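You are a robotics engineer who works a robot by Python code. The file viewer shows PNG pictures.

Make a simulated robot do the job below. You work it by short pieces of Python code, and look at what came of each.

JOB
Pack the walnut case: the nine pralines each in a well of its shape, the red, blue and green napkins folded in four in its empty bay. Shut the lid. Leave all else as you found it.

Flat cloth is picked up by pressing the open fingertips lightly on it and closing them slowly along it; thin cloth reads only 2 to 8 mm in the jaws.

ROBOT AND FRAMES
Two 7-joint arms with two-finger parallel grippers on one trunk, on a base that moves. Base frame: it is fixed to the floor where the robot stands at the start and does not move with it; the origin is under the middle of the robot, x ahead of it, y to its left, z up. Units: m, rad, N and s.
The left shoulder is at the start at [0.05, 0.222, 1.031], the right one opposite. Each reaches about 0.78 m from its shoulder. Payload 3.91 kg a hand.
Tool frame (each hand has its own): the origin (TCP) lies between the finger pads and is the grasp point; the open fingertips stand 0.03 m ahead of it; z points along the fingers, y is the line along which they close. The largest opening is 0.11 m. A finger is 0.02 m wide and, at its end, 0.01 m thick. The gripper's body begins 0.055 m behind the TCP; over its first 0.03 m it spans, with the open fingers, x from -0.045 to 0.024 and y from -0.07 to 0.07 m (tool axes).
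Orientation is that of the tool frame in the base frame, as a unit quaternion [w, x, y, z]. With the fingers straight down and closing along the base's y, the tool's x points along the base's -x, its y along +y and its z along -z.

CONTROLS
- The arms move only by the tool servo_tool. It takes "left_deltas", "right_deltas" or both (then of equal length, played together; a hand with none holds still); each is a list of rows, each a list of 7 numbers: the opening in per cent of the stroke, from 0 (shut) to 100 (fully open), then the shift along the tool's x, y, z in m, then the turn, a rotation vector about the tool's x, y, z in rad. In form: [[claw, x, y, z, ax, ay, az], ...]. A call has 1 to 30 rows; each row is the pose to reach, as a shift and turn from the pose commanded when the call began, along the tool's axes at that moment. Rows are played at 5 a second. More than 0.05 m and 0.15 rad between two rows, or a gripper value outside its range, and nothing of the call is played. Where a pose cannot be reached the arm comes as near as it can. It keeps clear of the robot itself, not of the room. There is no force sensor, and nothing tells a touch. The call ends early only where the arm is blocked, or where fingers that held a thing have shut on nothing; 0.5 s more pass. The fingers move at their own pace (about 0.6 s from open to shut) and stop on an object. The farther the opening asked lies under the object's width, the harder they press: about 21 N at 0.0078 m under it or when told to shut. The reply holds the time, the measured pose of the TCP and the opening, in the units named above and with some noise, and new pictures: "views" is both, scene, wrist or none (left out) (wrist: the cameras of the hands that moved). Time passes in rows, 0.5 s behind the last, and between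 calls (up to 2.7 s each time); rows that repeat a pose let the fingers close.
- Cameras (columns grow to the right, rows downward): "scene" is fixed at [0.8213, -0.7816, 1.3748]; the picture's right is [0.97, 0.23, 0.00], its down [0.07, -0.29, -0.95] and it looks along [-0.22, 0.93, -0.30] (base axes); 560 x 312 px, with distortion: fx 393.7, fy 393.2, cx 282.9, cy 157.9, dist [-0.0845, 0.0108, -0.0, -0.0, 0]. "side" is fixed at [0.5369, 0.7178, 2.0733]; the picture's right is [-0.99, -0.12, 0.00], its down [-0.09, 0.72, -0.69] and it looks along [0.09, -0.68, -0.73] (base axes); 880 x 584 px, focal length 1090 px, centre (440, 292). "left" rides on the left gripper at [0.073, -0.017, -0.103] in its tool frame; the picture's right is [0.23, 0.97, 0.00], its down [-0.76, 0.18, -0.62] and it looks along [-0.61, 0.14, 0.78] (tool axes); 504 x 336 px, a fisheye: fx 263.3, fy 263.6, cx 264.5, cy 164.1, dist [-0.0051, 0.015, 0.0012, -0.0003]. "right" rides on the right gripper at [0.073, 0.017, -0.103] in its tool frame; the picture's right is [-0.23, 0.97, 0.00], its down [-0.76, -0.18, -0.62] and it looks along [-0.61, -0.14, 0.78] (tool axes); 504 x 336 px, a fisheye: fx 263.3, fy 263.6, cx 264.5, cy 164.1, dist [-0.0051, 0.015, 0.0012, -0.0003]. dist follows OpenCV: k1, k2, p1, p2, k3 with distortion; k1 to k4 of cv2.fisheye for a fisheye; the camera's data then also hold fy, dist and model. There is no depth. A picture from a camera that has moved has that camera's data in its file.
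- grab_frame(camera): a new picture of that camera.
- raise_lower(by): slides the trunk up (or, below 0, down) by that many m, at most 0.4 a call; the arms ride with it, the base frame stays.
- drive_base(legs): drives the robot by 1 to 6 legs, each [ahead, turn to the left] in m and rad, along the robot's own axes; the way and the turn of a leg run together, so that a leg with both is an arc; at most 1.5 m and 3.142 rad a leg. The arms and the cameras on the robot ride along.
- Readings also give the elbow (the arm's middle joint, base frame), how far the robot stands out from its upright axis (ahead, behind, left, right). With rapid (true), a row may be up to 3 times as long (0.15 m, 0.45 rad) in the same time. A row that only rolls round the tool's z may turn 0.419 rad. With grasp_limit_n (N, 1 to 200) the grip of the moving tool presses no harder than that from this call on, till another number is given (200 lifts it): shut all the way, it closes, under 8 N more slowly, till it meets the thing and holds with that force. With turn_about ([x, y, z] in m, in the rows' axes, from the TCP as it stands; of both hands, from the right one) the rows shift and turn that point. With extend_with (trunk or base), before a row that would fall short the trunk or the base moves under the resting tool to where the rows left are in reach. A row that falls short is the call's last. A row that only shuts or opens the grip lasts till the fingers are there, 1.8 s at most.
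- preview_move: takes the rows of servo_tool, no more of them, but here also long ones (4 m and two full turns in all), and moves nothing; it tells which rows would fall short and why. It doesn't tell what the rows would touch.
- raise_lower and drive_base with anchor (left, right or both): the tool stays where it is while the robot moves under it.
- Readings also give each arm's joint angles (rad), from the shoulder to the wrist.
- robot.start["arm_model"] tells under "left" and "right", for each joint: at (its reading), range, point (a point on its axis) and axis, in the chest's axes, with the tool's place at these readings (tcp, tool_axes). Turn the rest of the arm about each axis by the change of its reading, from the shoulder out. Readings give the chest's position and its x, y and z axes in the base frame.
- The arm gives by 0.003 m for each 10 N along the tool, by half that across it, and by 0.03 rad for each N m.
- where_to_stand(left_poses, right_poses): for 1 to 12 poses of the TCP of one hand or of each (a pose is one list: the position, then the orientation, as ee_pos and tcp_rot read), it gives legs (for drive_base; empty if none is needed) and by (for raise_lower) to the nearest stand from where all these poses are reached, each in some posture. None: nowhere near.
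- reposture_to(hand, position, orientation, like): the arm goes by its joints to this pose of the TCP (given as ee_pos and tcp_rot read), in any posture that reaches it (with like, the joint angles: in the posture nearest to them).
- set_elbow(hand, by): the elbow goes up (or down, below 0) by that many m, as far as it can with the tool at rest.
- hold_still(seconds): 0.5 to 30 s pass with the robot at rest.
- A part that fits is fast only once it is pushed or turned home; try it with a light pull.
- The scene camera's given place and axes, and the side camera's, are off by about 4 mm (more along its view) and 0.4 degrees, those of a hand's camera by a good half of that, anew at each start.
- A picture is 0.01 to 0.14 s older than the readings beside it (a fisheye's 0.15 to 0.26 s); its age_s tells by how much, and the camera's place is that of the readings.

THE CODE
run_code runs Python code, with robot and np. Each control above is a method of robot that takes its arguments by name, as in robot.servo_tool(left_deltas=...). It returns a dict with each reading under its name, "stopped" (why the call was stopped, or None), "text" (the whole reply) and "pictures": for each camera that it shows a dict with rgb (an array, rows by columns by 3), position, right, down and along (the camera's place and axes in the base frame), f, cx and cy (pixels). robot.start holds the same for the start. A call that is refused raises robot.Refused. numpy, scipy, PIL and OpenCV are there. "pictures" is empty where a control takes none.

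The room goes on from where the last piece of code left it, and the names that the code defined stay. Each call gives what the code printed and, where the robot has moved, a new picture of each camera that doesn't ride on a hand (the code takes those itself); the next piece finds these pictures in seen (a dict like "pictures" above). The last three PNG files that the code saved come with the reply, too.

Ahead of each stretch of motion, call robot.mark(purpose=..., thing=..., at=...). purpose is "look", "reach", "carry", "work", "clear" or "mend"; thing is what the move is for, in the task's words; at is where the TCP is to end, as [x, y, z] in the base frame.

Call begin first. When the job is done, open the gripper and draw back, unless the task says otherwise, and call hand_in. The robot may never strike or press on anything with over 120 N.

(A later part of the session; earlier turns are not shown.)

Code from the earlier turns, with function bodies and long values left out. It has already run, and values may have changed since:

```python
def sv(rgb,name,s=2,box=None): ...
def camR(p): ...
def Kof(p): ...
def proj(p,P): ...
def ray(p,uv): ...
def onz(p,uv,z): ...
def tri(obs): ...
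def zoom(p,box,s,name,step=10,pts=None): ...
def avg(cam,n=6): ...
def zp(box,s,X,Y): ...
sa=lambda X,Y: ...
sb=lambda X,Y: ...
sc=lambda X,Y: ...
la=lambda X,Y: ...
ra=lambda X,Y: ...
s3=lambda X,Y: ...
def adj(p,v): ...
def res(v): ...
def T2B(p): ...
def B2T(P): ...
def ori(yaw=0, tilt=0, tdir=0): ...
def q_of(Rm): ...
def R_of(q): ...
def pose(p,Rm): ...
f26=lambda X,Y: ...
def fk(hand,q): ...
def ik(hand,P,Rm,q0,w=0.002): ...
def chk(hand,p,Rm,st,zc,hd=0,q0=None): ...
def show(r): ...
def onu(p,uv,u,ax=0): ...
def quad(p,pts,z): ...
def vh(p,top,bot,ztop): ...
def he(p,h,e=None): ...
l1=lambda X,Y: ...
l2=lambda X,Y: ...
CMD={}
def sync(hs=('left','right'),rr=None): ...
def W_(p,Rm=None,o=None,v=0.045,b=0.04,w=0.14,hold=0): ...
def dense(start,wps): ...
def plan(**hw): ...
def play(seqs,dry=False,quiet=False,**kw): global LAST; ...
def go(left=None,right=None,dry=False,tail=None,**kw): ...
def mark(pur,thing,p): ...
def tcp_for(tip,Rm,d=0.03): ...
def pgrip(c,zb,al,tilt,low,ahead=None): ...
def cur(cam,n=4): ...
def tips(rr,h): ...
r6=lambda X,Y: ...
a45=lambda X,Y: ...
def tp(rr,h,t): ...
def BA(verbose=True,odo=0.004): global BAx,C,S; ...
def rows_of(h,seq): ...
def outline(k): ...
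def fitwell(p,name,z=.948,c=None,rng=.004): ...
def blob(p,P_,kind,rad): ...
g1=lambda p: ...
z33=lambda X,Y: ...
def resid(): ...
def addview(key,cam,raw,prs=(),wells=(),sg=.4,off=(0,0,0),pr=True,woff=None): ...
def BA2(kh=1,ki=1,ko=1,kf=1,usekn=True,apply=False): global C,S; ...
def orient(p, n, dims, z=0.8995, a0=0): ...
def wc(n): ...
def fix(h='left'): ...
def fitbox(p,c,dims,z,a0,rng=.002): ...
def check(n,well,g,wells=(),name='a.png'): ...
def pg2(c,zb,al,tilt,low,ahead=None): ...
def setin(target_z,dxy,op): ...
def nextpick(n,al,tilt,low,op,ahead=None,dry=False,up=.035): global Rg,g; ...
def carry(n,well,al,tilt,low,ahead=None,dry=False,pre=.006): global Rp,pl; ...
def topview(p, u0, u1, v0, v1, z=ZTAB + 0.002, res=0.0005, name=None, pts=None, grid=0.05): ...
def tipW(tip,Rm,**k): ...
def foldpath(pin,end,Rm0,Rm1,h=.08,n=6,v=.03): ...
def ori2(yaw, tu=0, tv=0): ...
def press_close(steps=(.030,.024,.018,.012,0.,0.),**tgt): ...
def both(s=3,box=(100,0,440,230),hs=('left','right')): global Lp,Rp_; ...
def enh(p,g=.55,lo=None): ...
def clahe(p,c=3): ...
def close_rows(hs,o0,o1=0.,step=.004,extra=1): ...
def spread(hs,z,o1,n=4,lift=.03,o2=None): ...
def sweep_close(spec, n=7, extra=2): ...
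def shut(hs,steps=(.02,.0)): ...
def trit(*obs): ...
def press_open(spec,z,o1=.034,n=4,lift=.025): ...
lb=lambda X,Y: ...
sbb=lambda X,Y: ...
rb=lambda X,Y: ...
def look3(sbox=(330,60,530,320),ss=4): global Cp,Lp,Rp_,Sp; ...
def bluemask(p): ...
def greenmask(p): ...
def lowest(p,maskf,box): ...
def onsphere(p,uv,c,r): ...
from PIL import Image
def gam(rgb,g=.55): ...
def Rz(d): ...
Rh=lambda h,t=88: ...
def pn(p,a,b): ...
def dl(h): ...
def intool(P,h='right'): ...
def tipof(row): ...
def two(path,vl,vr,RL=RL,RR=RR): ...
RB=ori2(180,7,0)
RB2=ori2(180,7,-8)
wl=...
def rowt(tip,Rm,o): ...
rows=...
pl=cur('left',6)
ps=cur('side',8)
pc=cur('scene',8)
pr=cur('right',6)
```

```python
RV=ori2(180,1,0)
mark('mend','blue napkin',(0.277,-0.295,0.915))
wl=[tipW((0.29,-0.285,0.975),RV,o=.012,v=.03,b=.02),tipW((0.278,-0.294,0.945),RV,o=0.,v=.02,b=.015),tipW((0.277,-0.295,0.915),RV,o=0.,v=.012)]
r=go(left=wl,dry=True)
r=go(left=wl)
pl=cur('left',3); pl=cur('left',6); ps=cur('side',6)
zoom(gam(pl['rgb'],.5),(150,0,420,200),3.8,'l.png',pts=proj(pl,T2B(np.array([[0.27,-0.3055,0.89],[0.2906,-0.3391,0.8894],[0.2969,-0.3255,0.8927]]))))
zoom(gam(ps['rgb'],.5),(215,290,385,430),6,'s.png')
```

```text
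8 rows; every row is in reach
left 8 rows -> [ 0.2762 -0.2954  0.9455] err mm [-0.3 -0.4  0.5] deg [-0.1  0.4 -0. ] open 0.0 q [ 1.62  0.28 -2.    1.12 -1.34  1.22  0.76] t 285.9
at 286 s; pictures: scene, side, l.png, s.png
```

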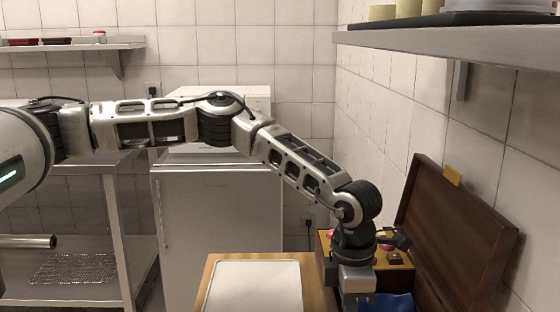

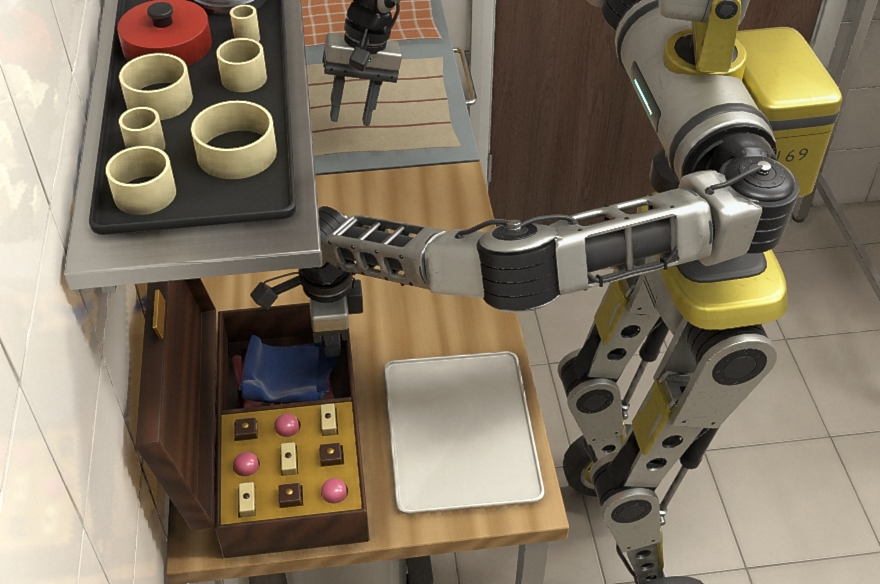

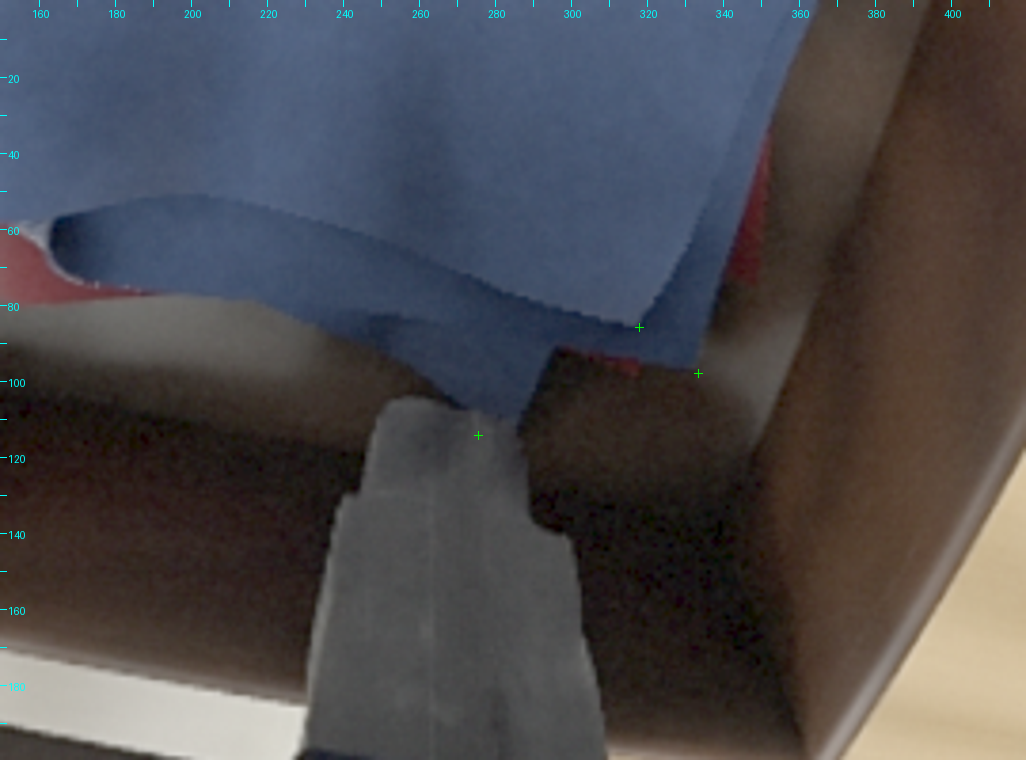

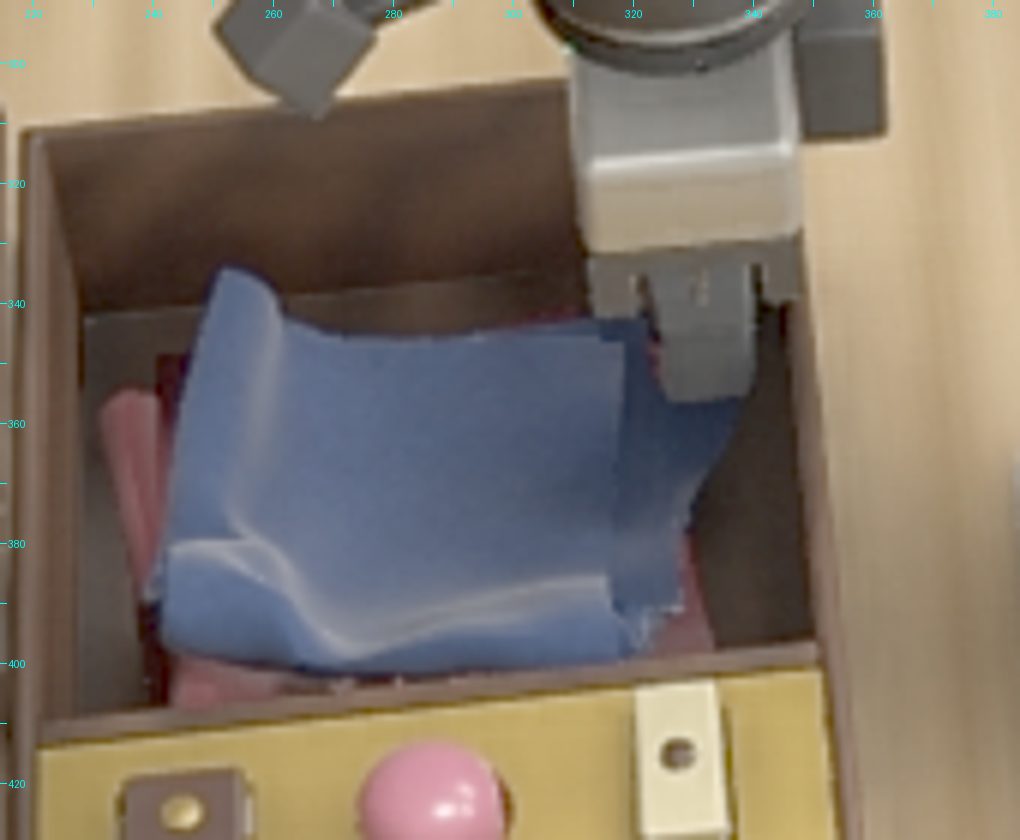

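```python
for z in (.879,.882,.885,.888):
    X=onu(ps,np.array([[337.5,354.5]]),z,2); print(z,X.round(4),proj(pl,T2B(X)).round(1))
print(onu(pl,np.array([[296,91],[286,110],[272,108],[249,94],[218,79],[248,82]],float),.885,2).round(4))
print(trit((ps,(327.5,391)),(pl,(175,74))))
```

```text
0.879 [[ 0.2702 -0.3192  0.879 ]] [[293.8 110.9]]
0.882 [[ 0.2702 -0.3166  0.882 ]] [[290.7 112.1]]
0.885 [[ 0.2701 -0.3141  0.885 ]] [[287.5 113.3]]
0.888 [[ 0.2701 -0.3115  0.888 ]] [[284.1 114.6]]
[[ 0.2872 -0.3151  0.885 ]
 [ 0.2723 -0.3124  0.885 ]
 [ 0.2716 -0.303   0.885 ]
 [ 0.2781 -0.286   0.885 ]
 [ 0.2844 -0.2645  0.885 ]
 [ 0.2862 -0.2837  0.885 ]]
(array([ 0.288 , -0.2396,  0.898 ]), np.float64(0.3))
at 286 s; pictures: none, as the robot has not moved
```

```python
mark('mend','blue napkin',(0.28,-0.317,0.887))
r=go(left=[tipW((0.277,-0.302,0.895),RV,o=0.,v=.012,b=.005),tipW((0.277,-0.302,0.8865),RV,o=0.,v=.004)])
ez=B2T(np.array(r['left_ee_pos']))[2]-CMD['left'][0][2]; print(ez)
```

```text
left 6 rows -> [ 0.2764 -0.302   0.918 ] err mm [-0.1 -0.   1.5] deg [-0.2  0.3 -0. ] open 0.0 q [ 1.57  0.24 -2.01  1.07 -1.36  1.18  0.76] t 287.4
0.0015045691453082766
at 287 s; pictures: scene, side
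```

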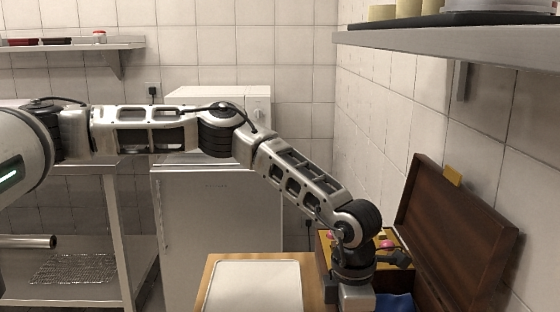

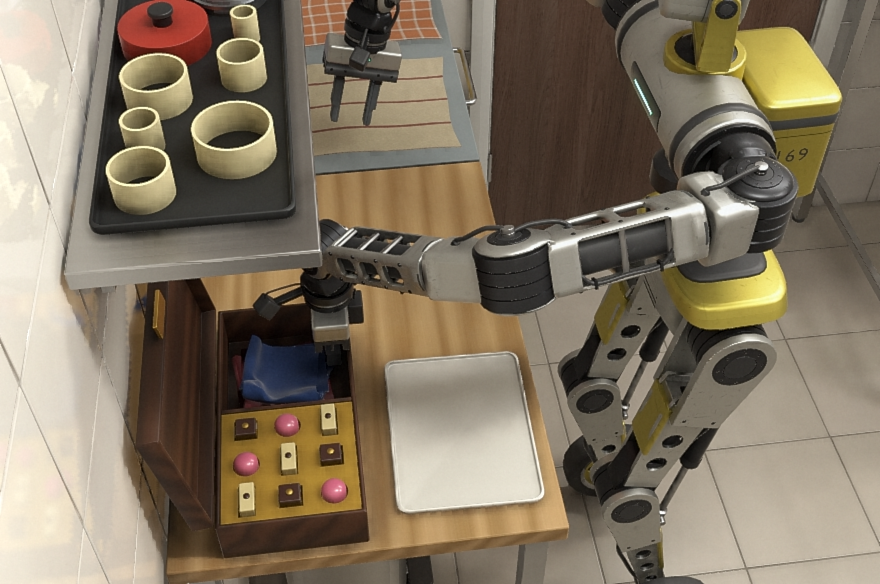

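```python
rows=[rowt((0.277+.004*k,-0.302-.015*k,0.8862),RV,0.) for k in (.2,.45,.7,.9,1.,1.)]+[rowt((0.281,-0.317,z),RV,0.) for z in (.892,.907,.93)]+[rowt((0.283,-0.314,0.955),RV,.01),rowt((0.285,-0.31,0.975),RV,.025),rowt((0.285,-0.31,0.985),RV,.04)]
r=play({'left':rows})
pl=cur('left',3); pl=cur('left',6); ps=cur('side',6)
zoom(gam(pl['rgb'],.5),(150,0,420,200),3.8,'l.png')
zoom(gam(ps['rgb'],.5),(215,290,385,430),6,'s.png')
```

```text
left 12 rows -> [ 0.2841 -0.3098  1.016 ] err mm [-0.4  0.2  1. ] deg [-0.2 -0.  -0. ] open 0.04 q [ 1.73  0.25 -1.93  1.1  -1.29  1.35  0.76] t 290.1
at 290 s; pictures: scene, side, l.png, s.png
```

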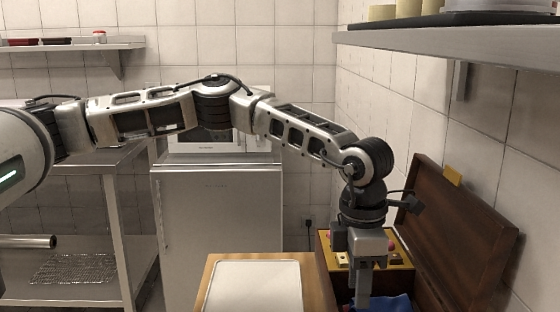

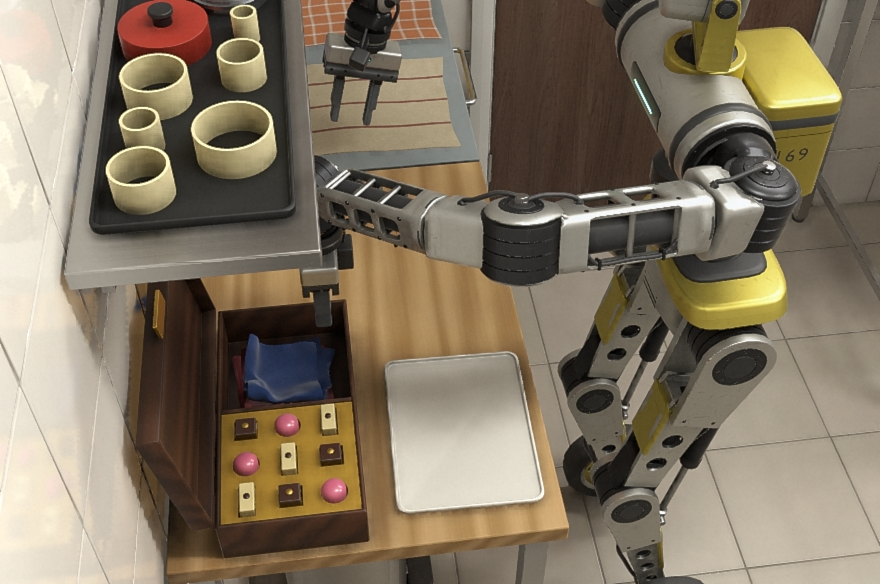

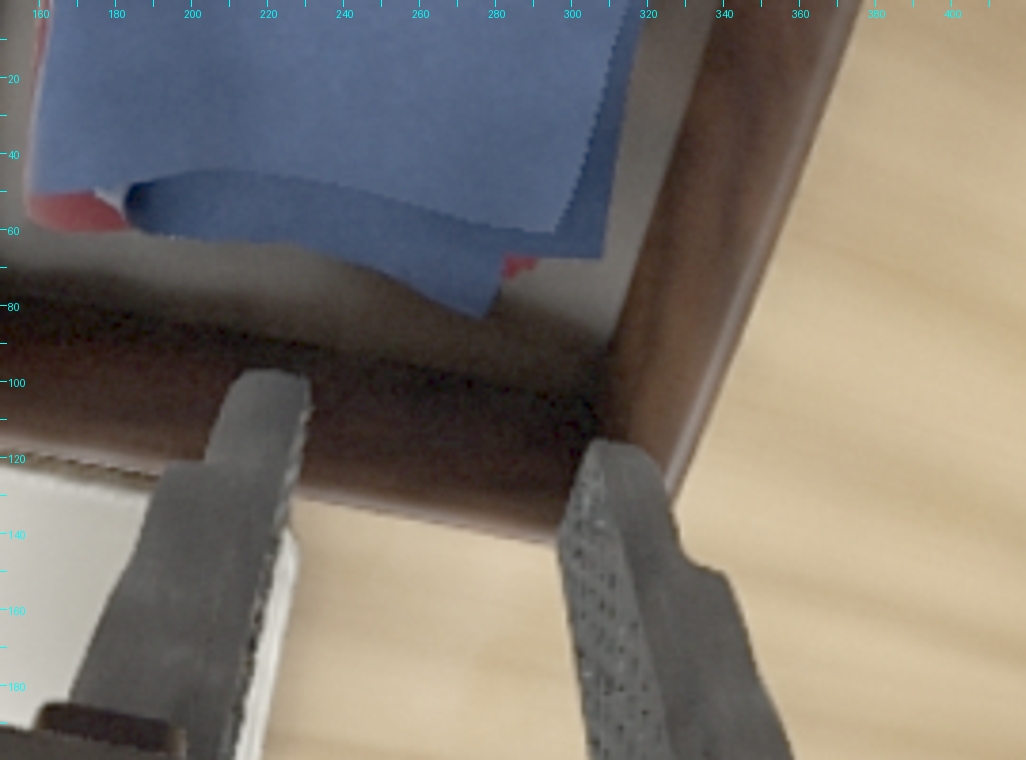

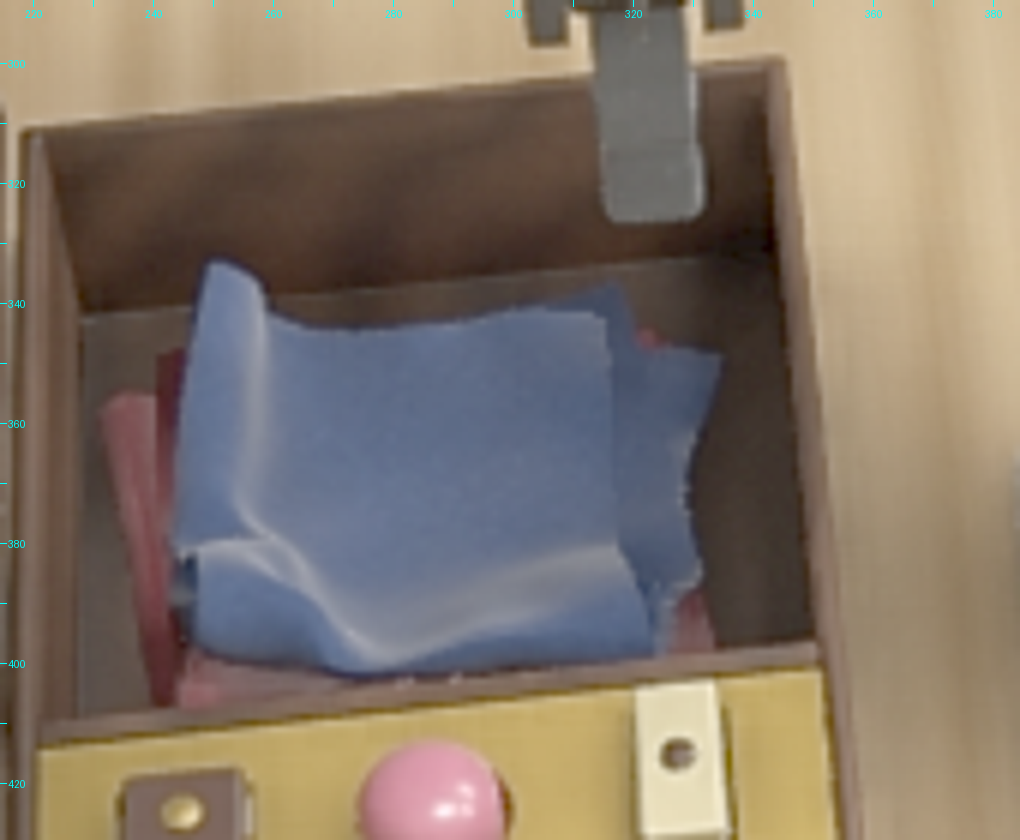

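```python
prA=cur('right',6); plA=cur('left',6)
mark('reach','green napkin',(0.35,-0.60,0.99))
wr=[tipW((0.35,-0.60,0.99),ori2(-90,22,0),o=.06,v=.03)]
r=go(right=wr,dry=True)
r=go(right=wr)
prB=cur('right',3); prB=cur('right',8)
Image.fromarray(gam(prB['rgb'],.6)).resize((1008,672),Image.BICUBIC).save('r.png')
Image.fromarray(gam(plA['rgb'],.6)).resize((1008,672),Image.BICUBIC).save('l.png')
q=dict(prB); q['rgb']=gam(prB['rgb'],.6)
topview(q,0.30,0.52,-0.73,-0.50,z=.89,res=.00025,name='t.png',grid=.02)
```

```text
7 rows; every row is in reach
right 7 rows -> [ 0.338  -0.5992  1.0182] err mm [-0.8  0.8  0.4] deg [ 0.1 -0.1  0.2] open 0.0609 q [ 1.78  0.56 -2.02  1.36 -1.62  1.02 -0.7 ] t 292.1
at 292 s; pictures: scene, side, r.png, l.png, t.png
```

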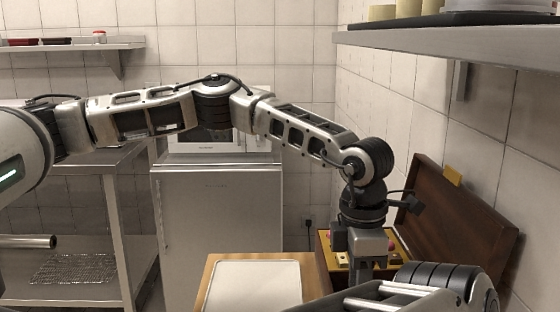

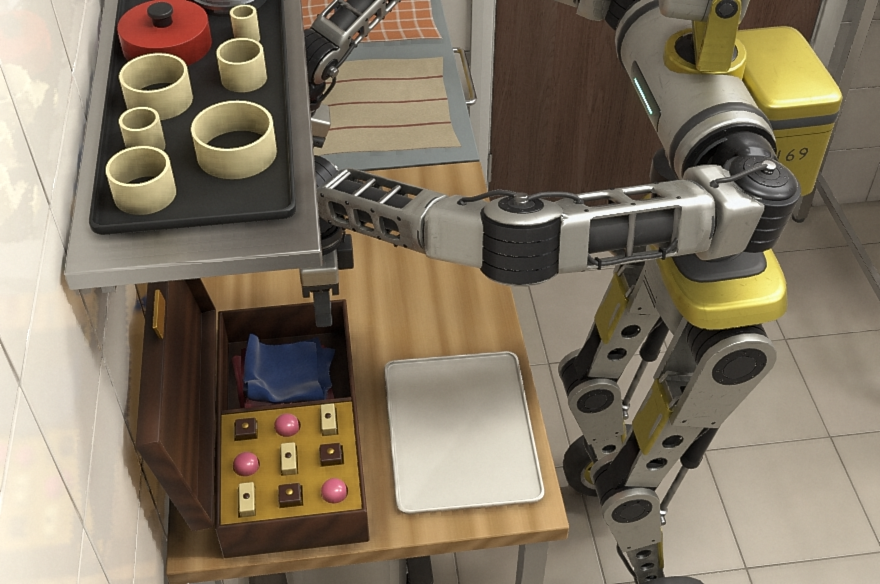

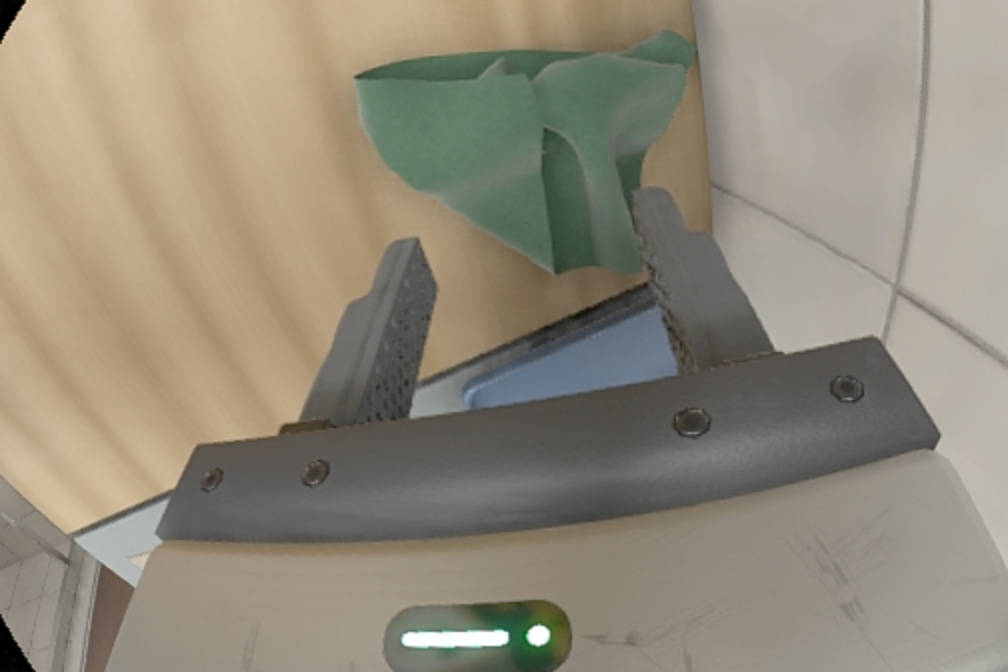

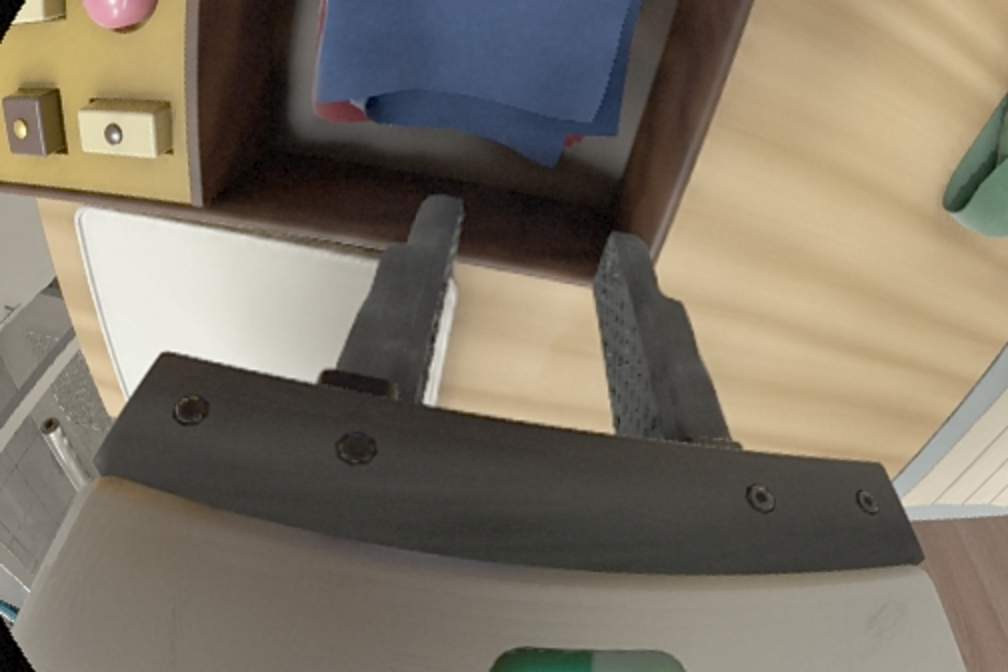

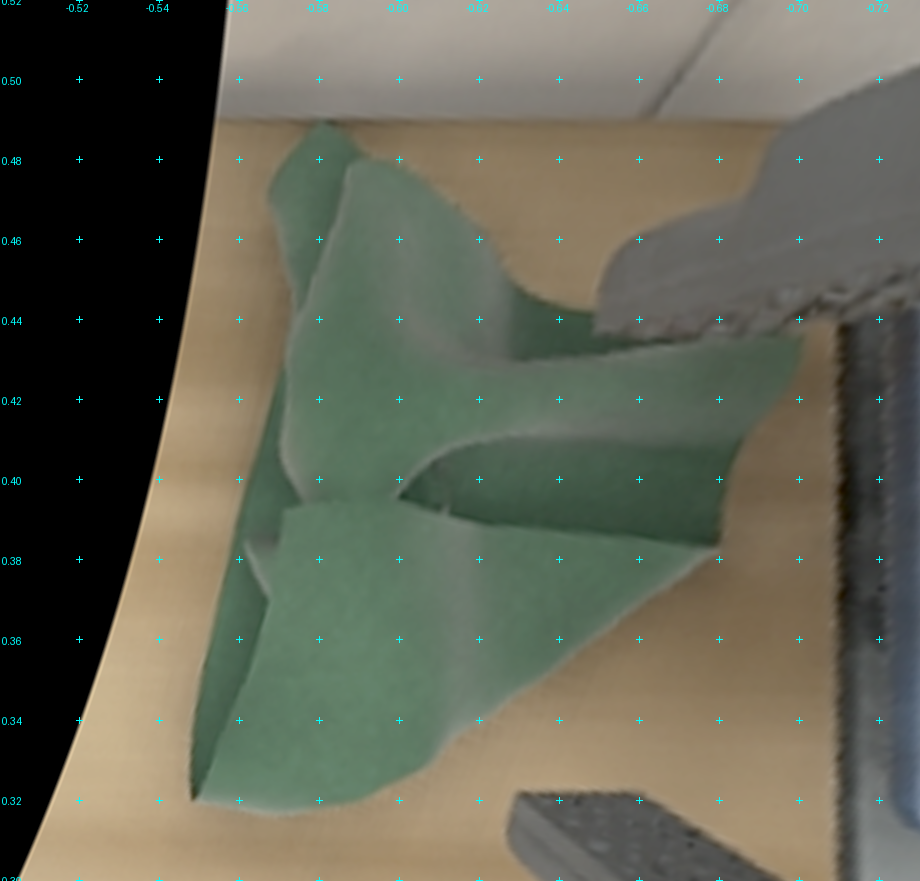

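```python
prB=cur('right',12)
zoom(clahe(prB,3.),(170,5,360,145),5.3,'r.png')
zoom(clahe(prB,3.),(225,15,305,95),12,'r2.png')
zoom(clahe(prA,3.),(320,0,440,80),8,'r3.png')
```

```text
at 292 s; pictures: r.png, r2.png, r3.png
```

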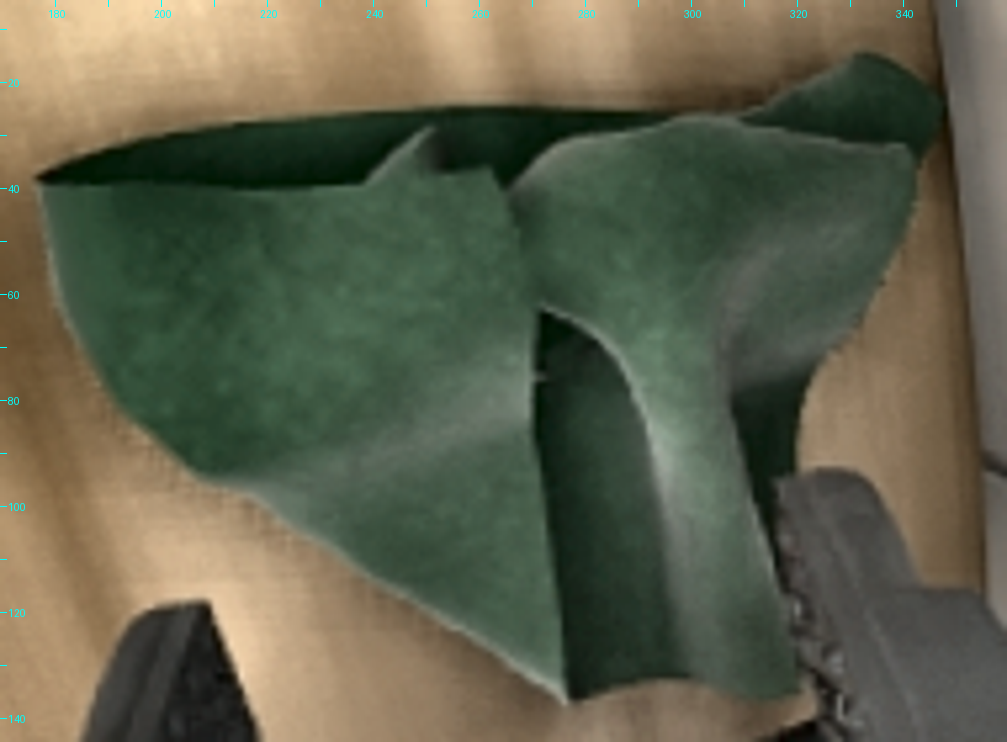

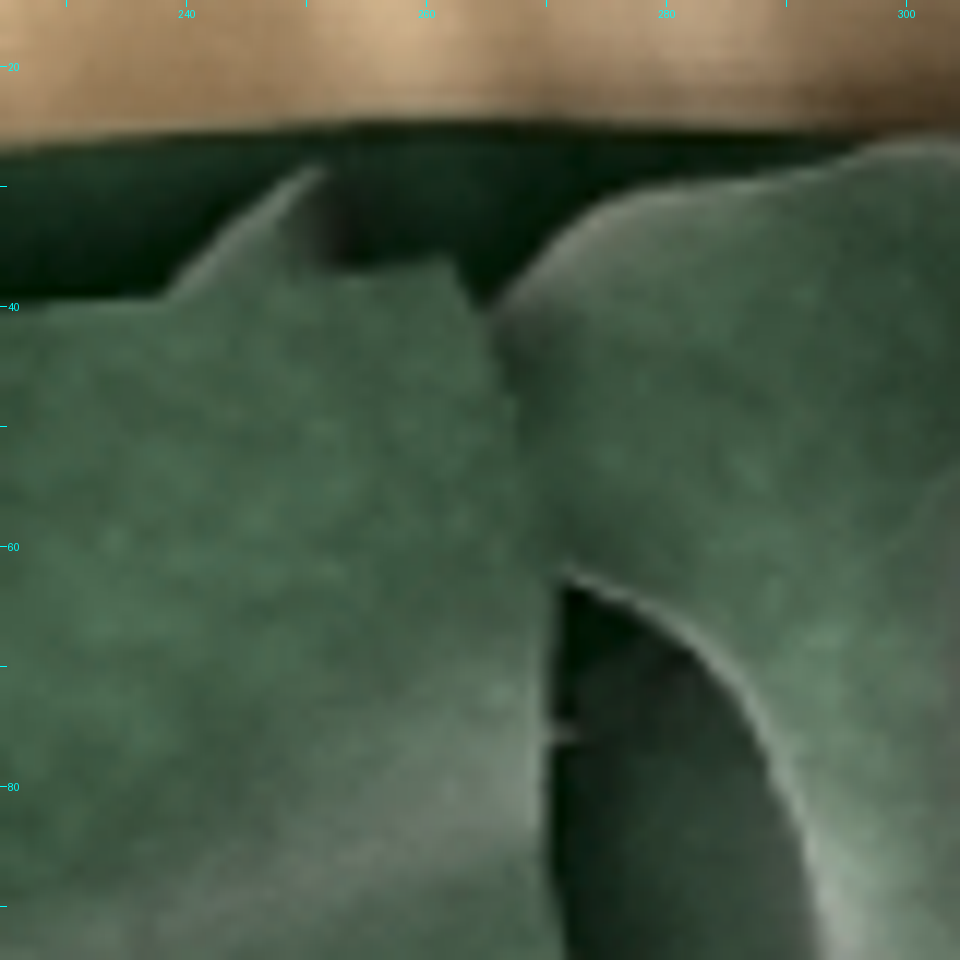

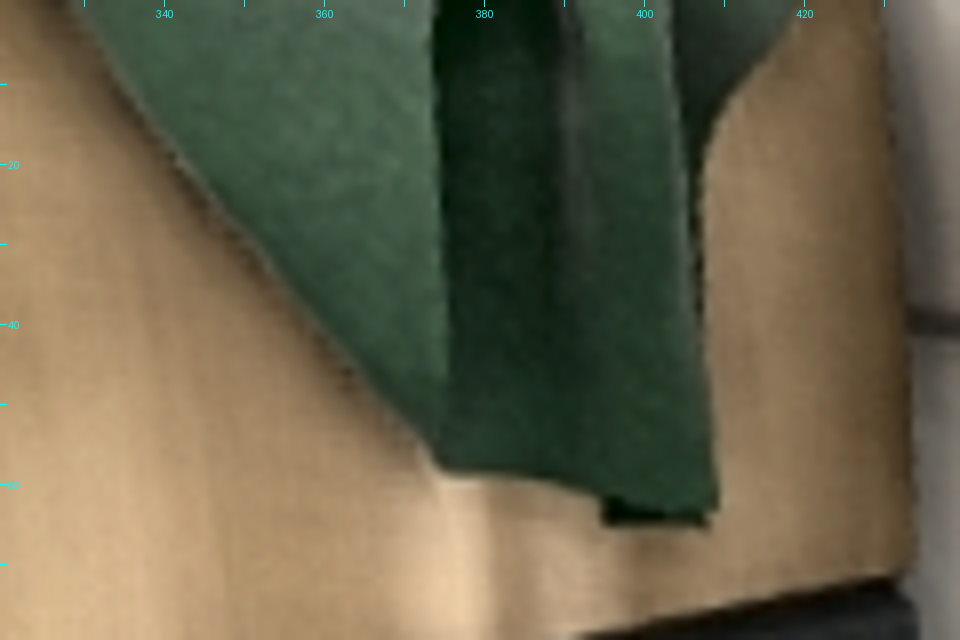

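```python
mark('reach','green napkin',(0.25,-0.40,1.015))
wl=[tipW((0.25,-0.40,1.015),ori2(125,5,-38),o=.05,v=.03)]
r=go(left=wl,dry=True)
r=go(left=wl)
plB=cur('left',3); plB=cur('left',10)
Image.fromarray(gam(plB['rgb'],.6)).resize((1008,672),Image.BICUBIC).save('l.png')
ep=[onu(prB,np.array([[262,36.]]),z,2)[0] for z in (.89,.90,.91,.92,.93)]
print(np.round(ep,3)); uv=proj(plB,T2B(np.array(ep))); print(uv.round(1))
c=uv.mean(0).astype(int)
zoom(clahe(plB,3.),(c[0]-60,max(c[1]-50,0),c[0]+70,c[1]+55),8,'l2.png',pts=uv)
```

```text
10 rows; every row is in reach
left 10 rows -> [ 0.2477 -0.3814  1.0393] err mm [-0.3  0.1  0.7] deg [0.  0.  0.2] open 0.051 q [ 1.53  0.52 -1.62  1.44 -1.17  0.96 -0.25] t 294.7
[[ 0.393 -0.571  0.89 ]
 [ 0.389 -0.569  0.9  ]
 [ 0.386 -0.567  0.91 ]
 [ 0.382 -0.565  0.92 ]
 [ 0.379 -0.563  0.93 ]]
[[221.9 -57.3]
 [225.2 -59.8]
 [228.7 -62.5]
 [232.5 -65.3]
 [236.5 -68.2]]
Traceback (most recent call last):
  File "code119", line 10, in <module>
    zoom(clahe(plB,3.),(c[0]-60,max(c[1]-50,0),c[0]+70,c[1]+55),8,'l2.png',pts=uv)
    ~~~~^^^^^^^^^^^^^^^^^^^^^^^^^^^^^^^^^^^^^^^^^^^^^^^^^^^^^^^^^^^^^^^^^^^^^^^^^^
  File "code2", line 43, in zoom
    im=Image.fromarray(rgb).crop(box); im=im.resize((int(im.width*s),int(im.height*s)),Image.BICUBIC)
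ValueError: Coordinate 'lower' is less than 'upper'
at 295 s; pictures: scene, side, l.png
```

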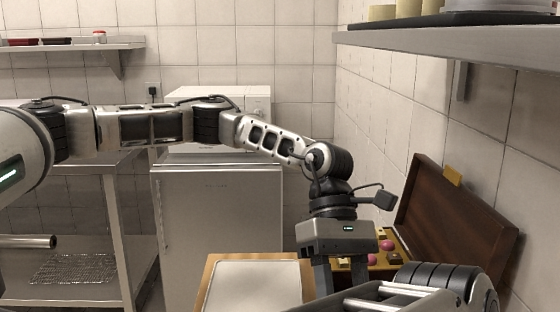

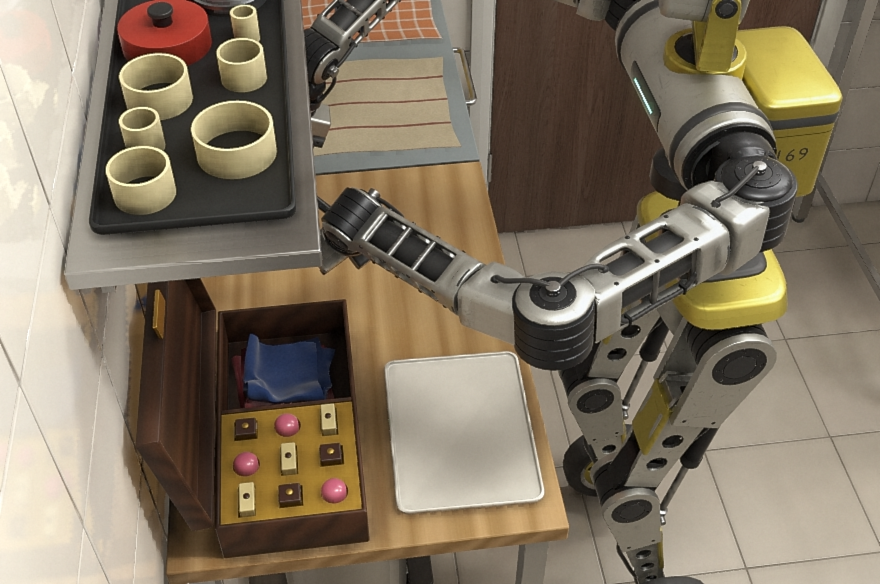

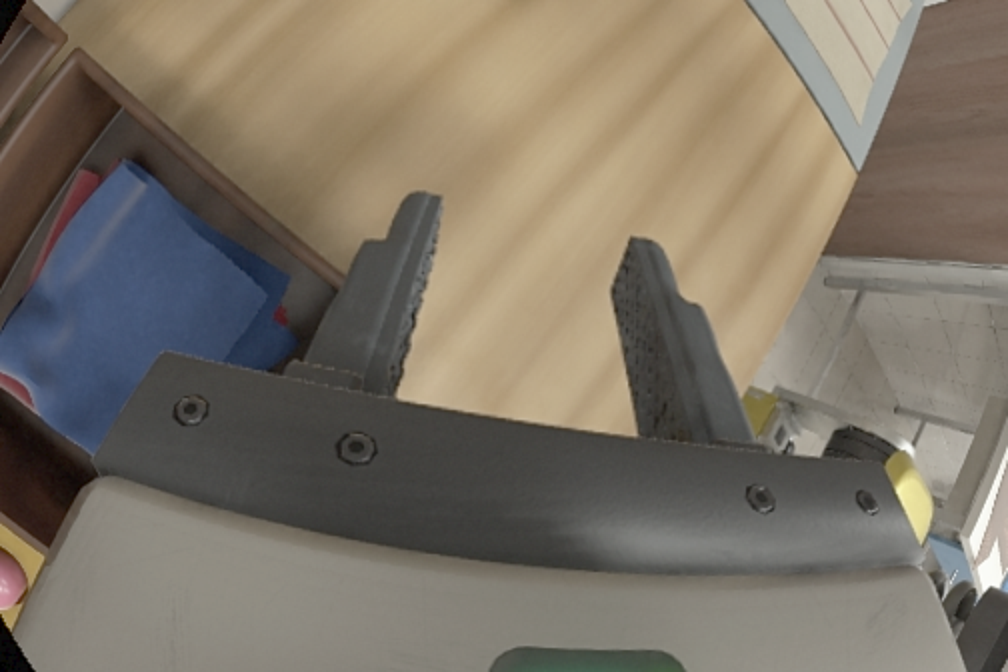

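```python
def predcam(pref,h,tcp,Rm,ref=None):
    p0,R0,_=ref or CMD[h]; q=dict(pref); M=Rm@R0.T
    q['position']=T2B(np.array(tcp))+M@(np.array(pref['position'])-T2B(p0))
    for k in ('right','down','along'): q[k]=M@np.array(pref[k])
    return q
refL=CMD['left']
old=predcam(plB,'left',tcp_for((0.337,-0.43,1.012),RB),RB)
print(proj(old,T2B(np.array(ep))).round(1)*1.5)
for tip,Rm in [((0.22,-0.41,1.02),ori2(100,0,-72)),((0.19,-0.40,1.02),ori2(90,0,-80)),((0.15,-0.38,1.03),ori2(90,0,-85)),((0.22,-0.42,1.0),ori2(90,0,-80))]:
    q=predcam(plB,'left',tcp_for(tip,Rm),Rm); print(tip,proj(q,T2B(np.array(ep)[[0,4]])).round(1).tolist(),B2T(q['position']).round(3))
```

```text
[[602.4   94.35]
 [605.4  100.8 ]
 [608.55 107.55]
 [612.   115.05]
 [615.45 122.85]]
(0.22, -0.41, 1.02) [[123.8, 56.3], [130.8, 37.2]] [ 0.247 -0.309  1.123]
(0.19, -0.4, 1.02) [[111.9, 92.1], [114.2, 72.0]] [ 0.205 -0.286  1.112]
(0.15, -0.38, 1.03) [[95.1, 100.4], [96.6, 80.9]] [ 0.165 -0.258  1.111]
(0.22, -0.42, 1.0) [[122.2, 90.9], [125.9, 68.6]] [ 0.235 -0.306  1.092]
at 295 s; pictures: none, as the robot has not moved
```

```python
mark('reach','green napkin',(0.18,-0.395,1.025))
wl=[tipW((0.18,-0.395,1.025),ori2(90,0,-82),o=.06,v=.03)]
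r=go(left=wl,dry=True)
r=go(left=wl)
plB=cur('left',3); plB=cur('left',12)
Image.fromarray(gam(plB['rgb'],.6)).resize((1008,672),Image.BICUBIC).save('l.png')
uv=proj(plB,T2B(np.array(ep))); print(uv.round(1))
c=uv.mean(0).astype(int)
zoom(clahe(plB,3.),(max(c[0]-55,0),max(c[1]-45,0),c[0]+65,c[1]+45),8,'l2.png',pts=uv)
```

```text
8 rows; every row is in reach
left 8 rows -> [ 0.1799 -0.3654  1.0306] err mm [-0.1 -0.2  1.4] deg [ 0.2  0.2 -0.1] open 0.0611 q [ 0.84  0.72 -1.06  1.59 -0.7   0.88 -1.47] t 296.9
[[107.1  97.4]
 [107.6  92.8]
 [108.1  87.9]
 [108.6  82.9]
 [109.3  77.6]]
at 297 s; pictures: scene, side, l.png, l2.png
```

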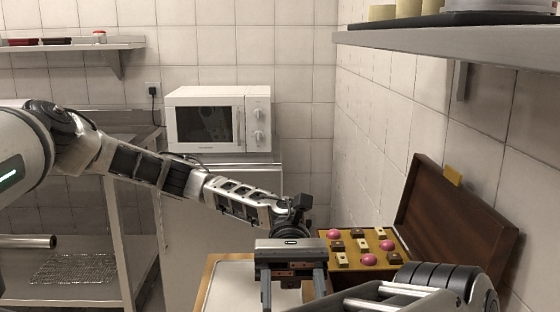

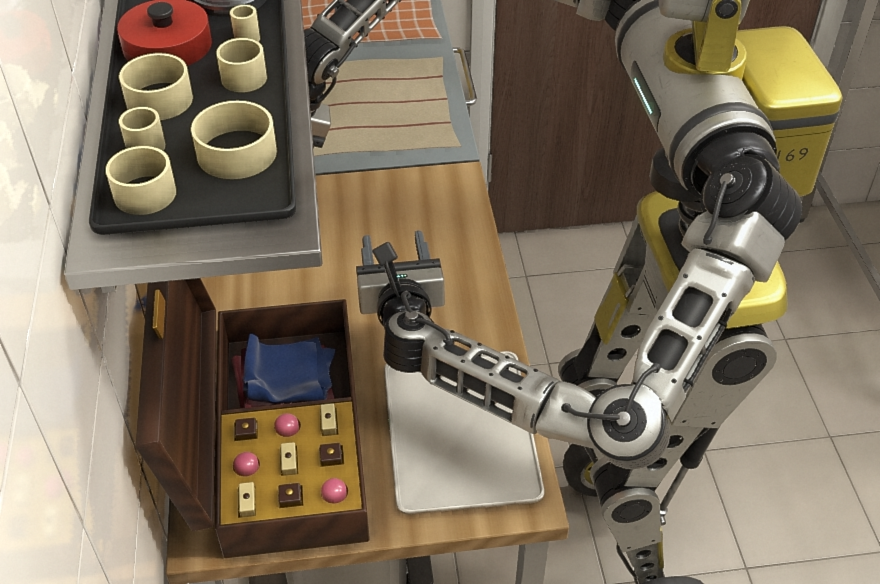

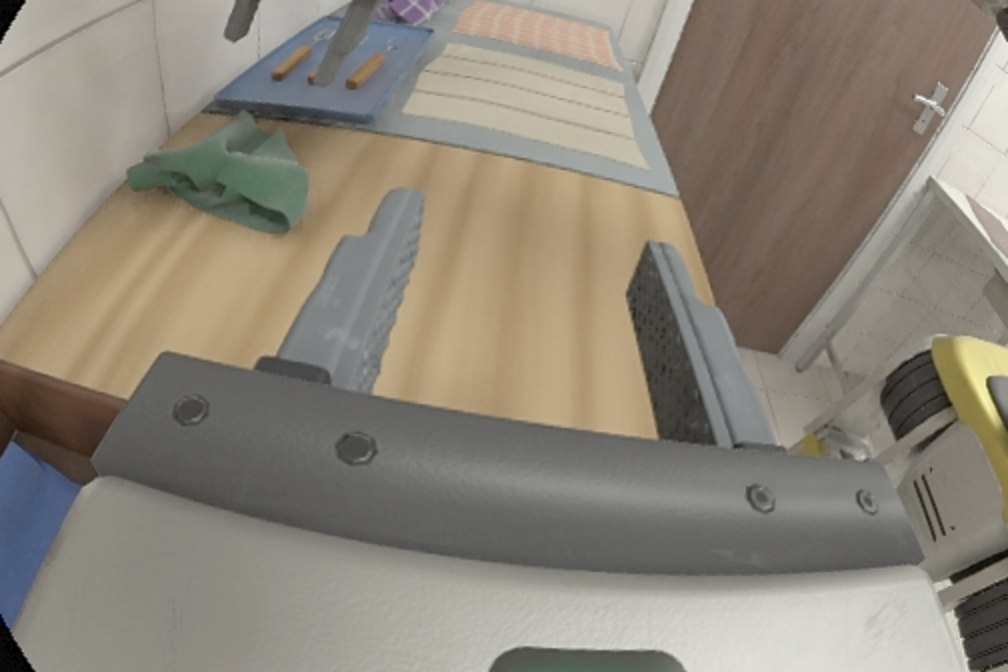

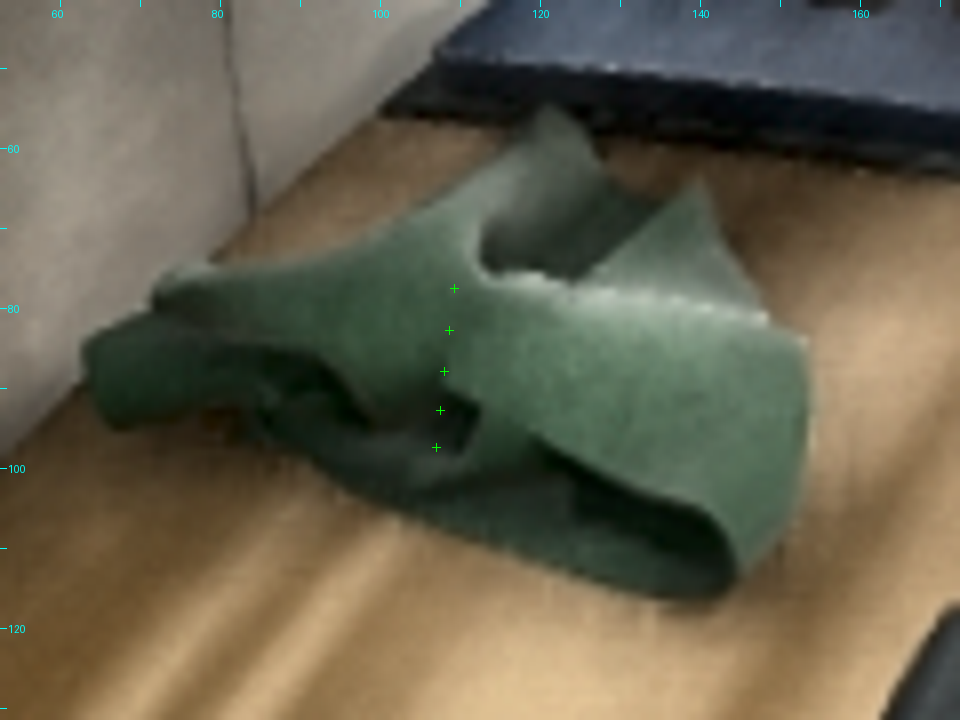

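```python
print(trit((prB,(262,36)),(plB,(107.5,90))))
print(trit((prB,(177,38)),(plB,(144,112))))
print(trit((prB,(237,39.5)),(plB,(119,95.5))))
print(trit((prB,(210,95)),(plB,(153,84))))
print(trit((prB,(251,28)),(plB,(109,99))))
print(trit((prB,(276,136)),(plB,(140,64))))
def match(pa,uva,pb,curve,zs=np.arange(.878,.95,.0005)):
    X=np.array([onu(pa,np.array([uva],float),z,2)[0] for z in zs]); uv=proj(pb,T2B(X))
    cv=np.array(curve,float); t=np.linspace(0,1,40)[:,None]; cc=np.vstack([a+(b-a)*t for a,b in zip(cv[:-1],cv[1:])])
    d=np.linalg.norm(uv[:,None]-cc[None],axis=2).min(1); i=d.argmin(); return X[i].round(4),d[i].round(1)
hem=[(107.5,90),(112,91.5),(119,95.5),(126,100),(133,103),(139,104.5),(143,108),(144,112)]
for x in (225,210,195,185): print(x,match(prB,(x,39.3),plB,hem))
```

```text
(array([ 0.3875, -0.5678,  0.9057]), np.float64(0.2))
(array([ 0.3206, -0.5477,  0.8928]), np.float64(0.2))
(array([ 0.3671, -0.5651,  0.901 ]), np.float64(0.3))
(array([ 0.3294, -0.6039,  0.9025]), np.float64(0.5))
(array([ 0.3825, -0.5599,  0.8961]), np.float64(0.1))
(array([ 0.3814, -0.6742,  0.8951]), np.float64(0.5))
225 (array([ 0.3574, -0.5622,  0.8985]), np.float64(0.0))
210 (array([ 0.3454, -0.5581,  0.898 ]), np.float64(0.0))
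195 (array([ 0.3335, -0.5535,  0.9   ]), np.float64(0.1))
185 (array([ 0.3259, -0.5506,  0.899 ]), np.float64(0.1))
at 297 s; pictures: none, as the robot has not moved
```

```python
RG=ori2(-90,6,0)
mark('reach','green napkin',(0.333,-0.568,0.886))
wr=[tipW((0.331,-0.569,0.925),RG,o=.048,v=.03,b=.02),tipW((0.333,-0.568,0.8858),RG,o=.048,v=.012)]
r=go(right=wr,dry=True,tail=[.025,0.])
r=go(right=wr,tail=[.025,0.])
pr=cur('right',3); pr=cur('right',5); pl=cur('left',5)
zoom(gam(pr['rgb'],.55),(150,0,400,200),4,'r.png')
zoom(gam(pl['rgb'],.55),(50,30,190,135),7,'l.png')
```

```text
9 rows; every row is in reach
right 9 rows -> [ 0.3289 -0.5671  0.9159] err mm [-0.9  0.9  0.3] deg [0.1 0.2 0.1] open 0.0022 q [ 1.53  0.33 -1.97  0.95 -1.42  1.13 -0.92] t 299.9
at 300 s; pictures: scene, side, r.png, l.png
```

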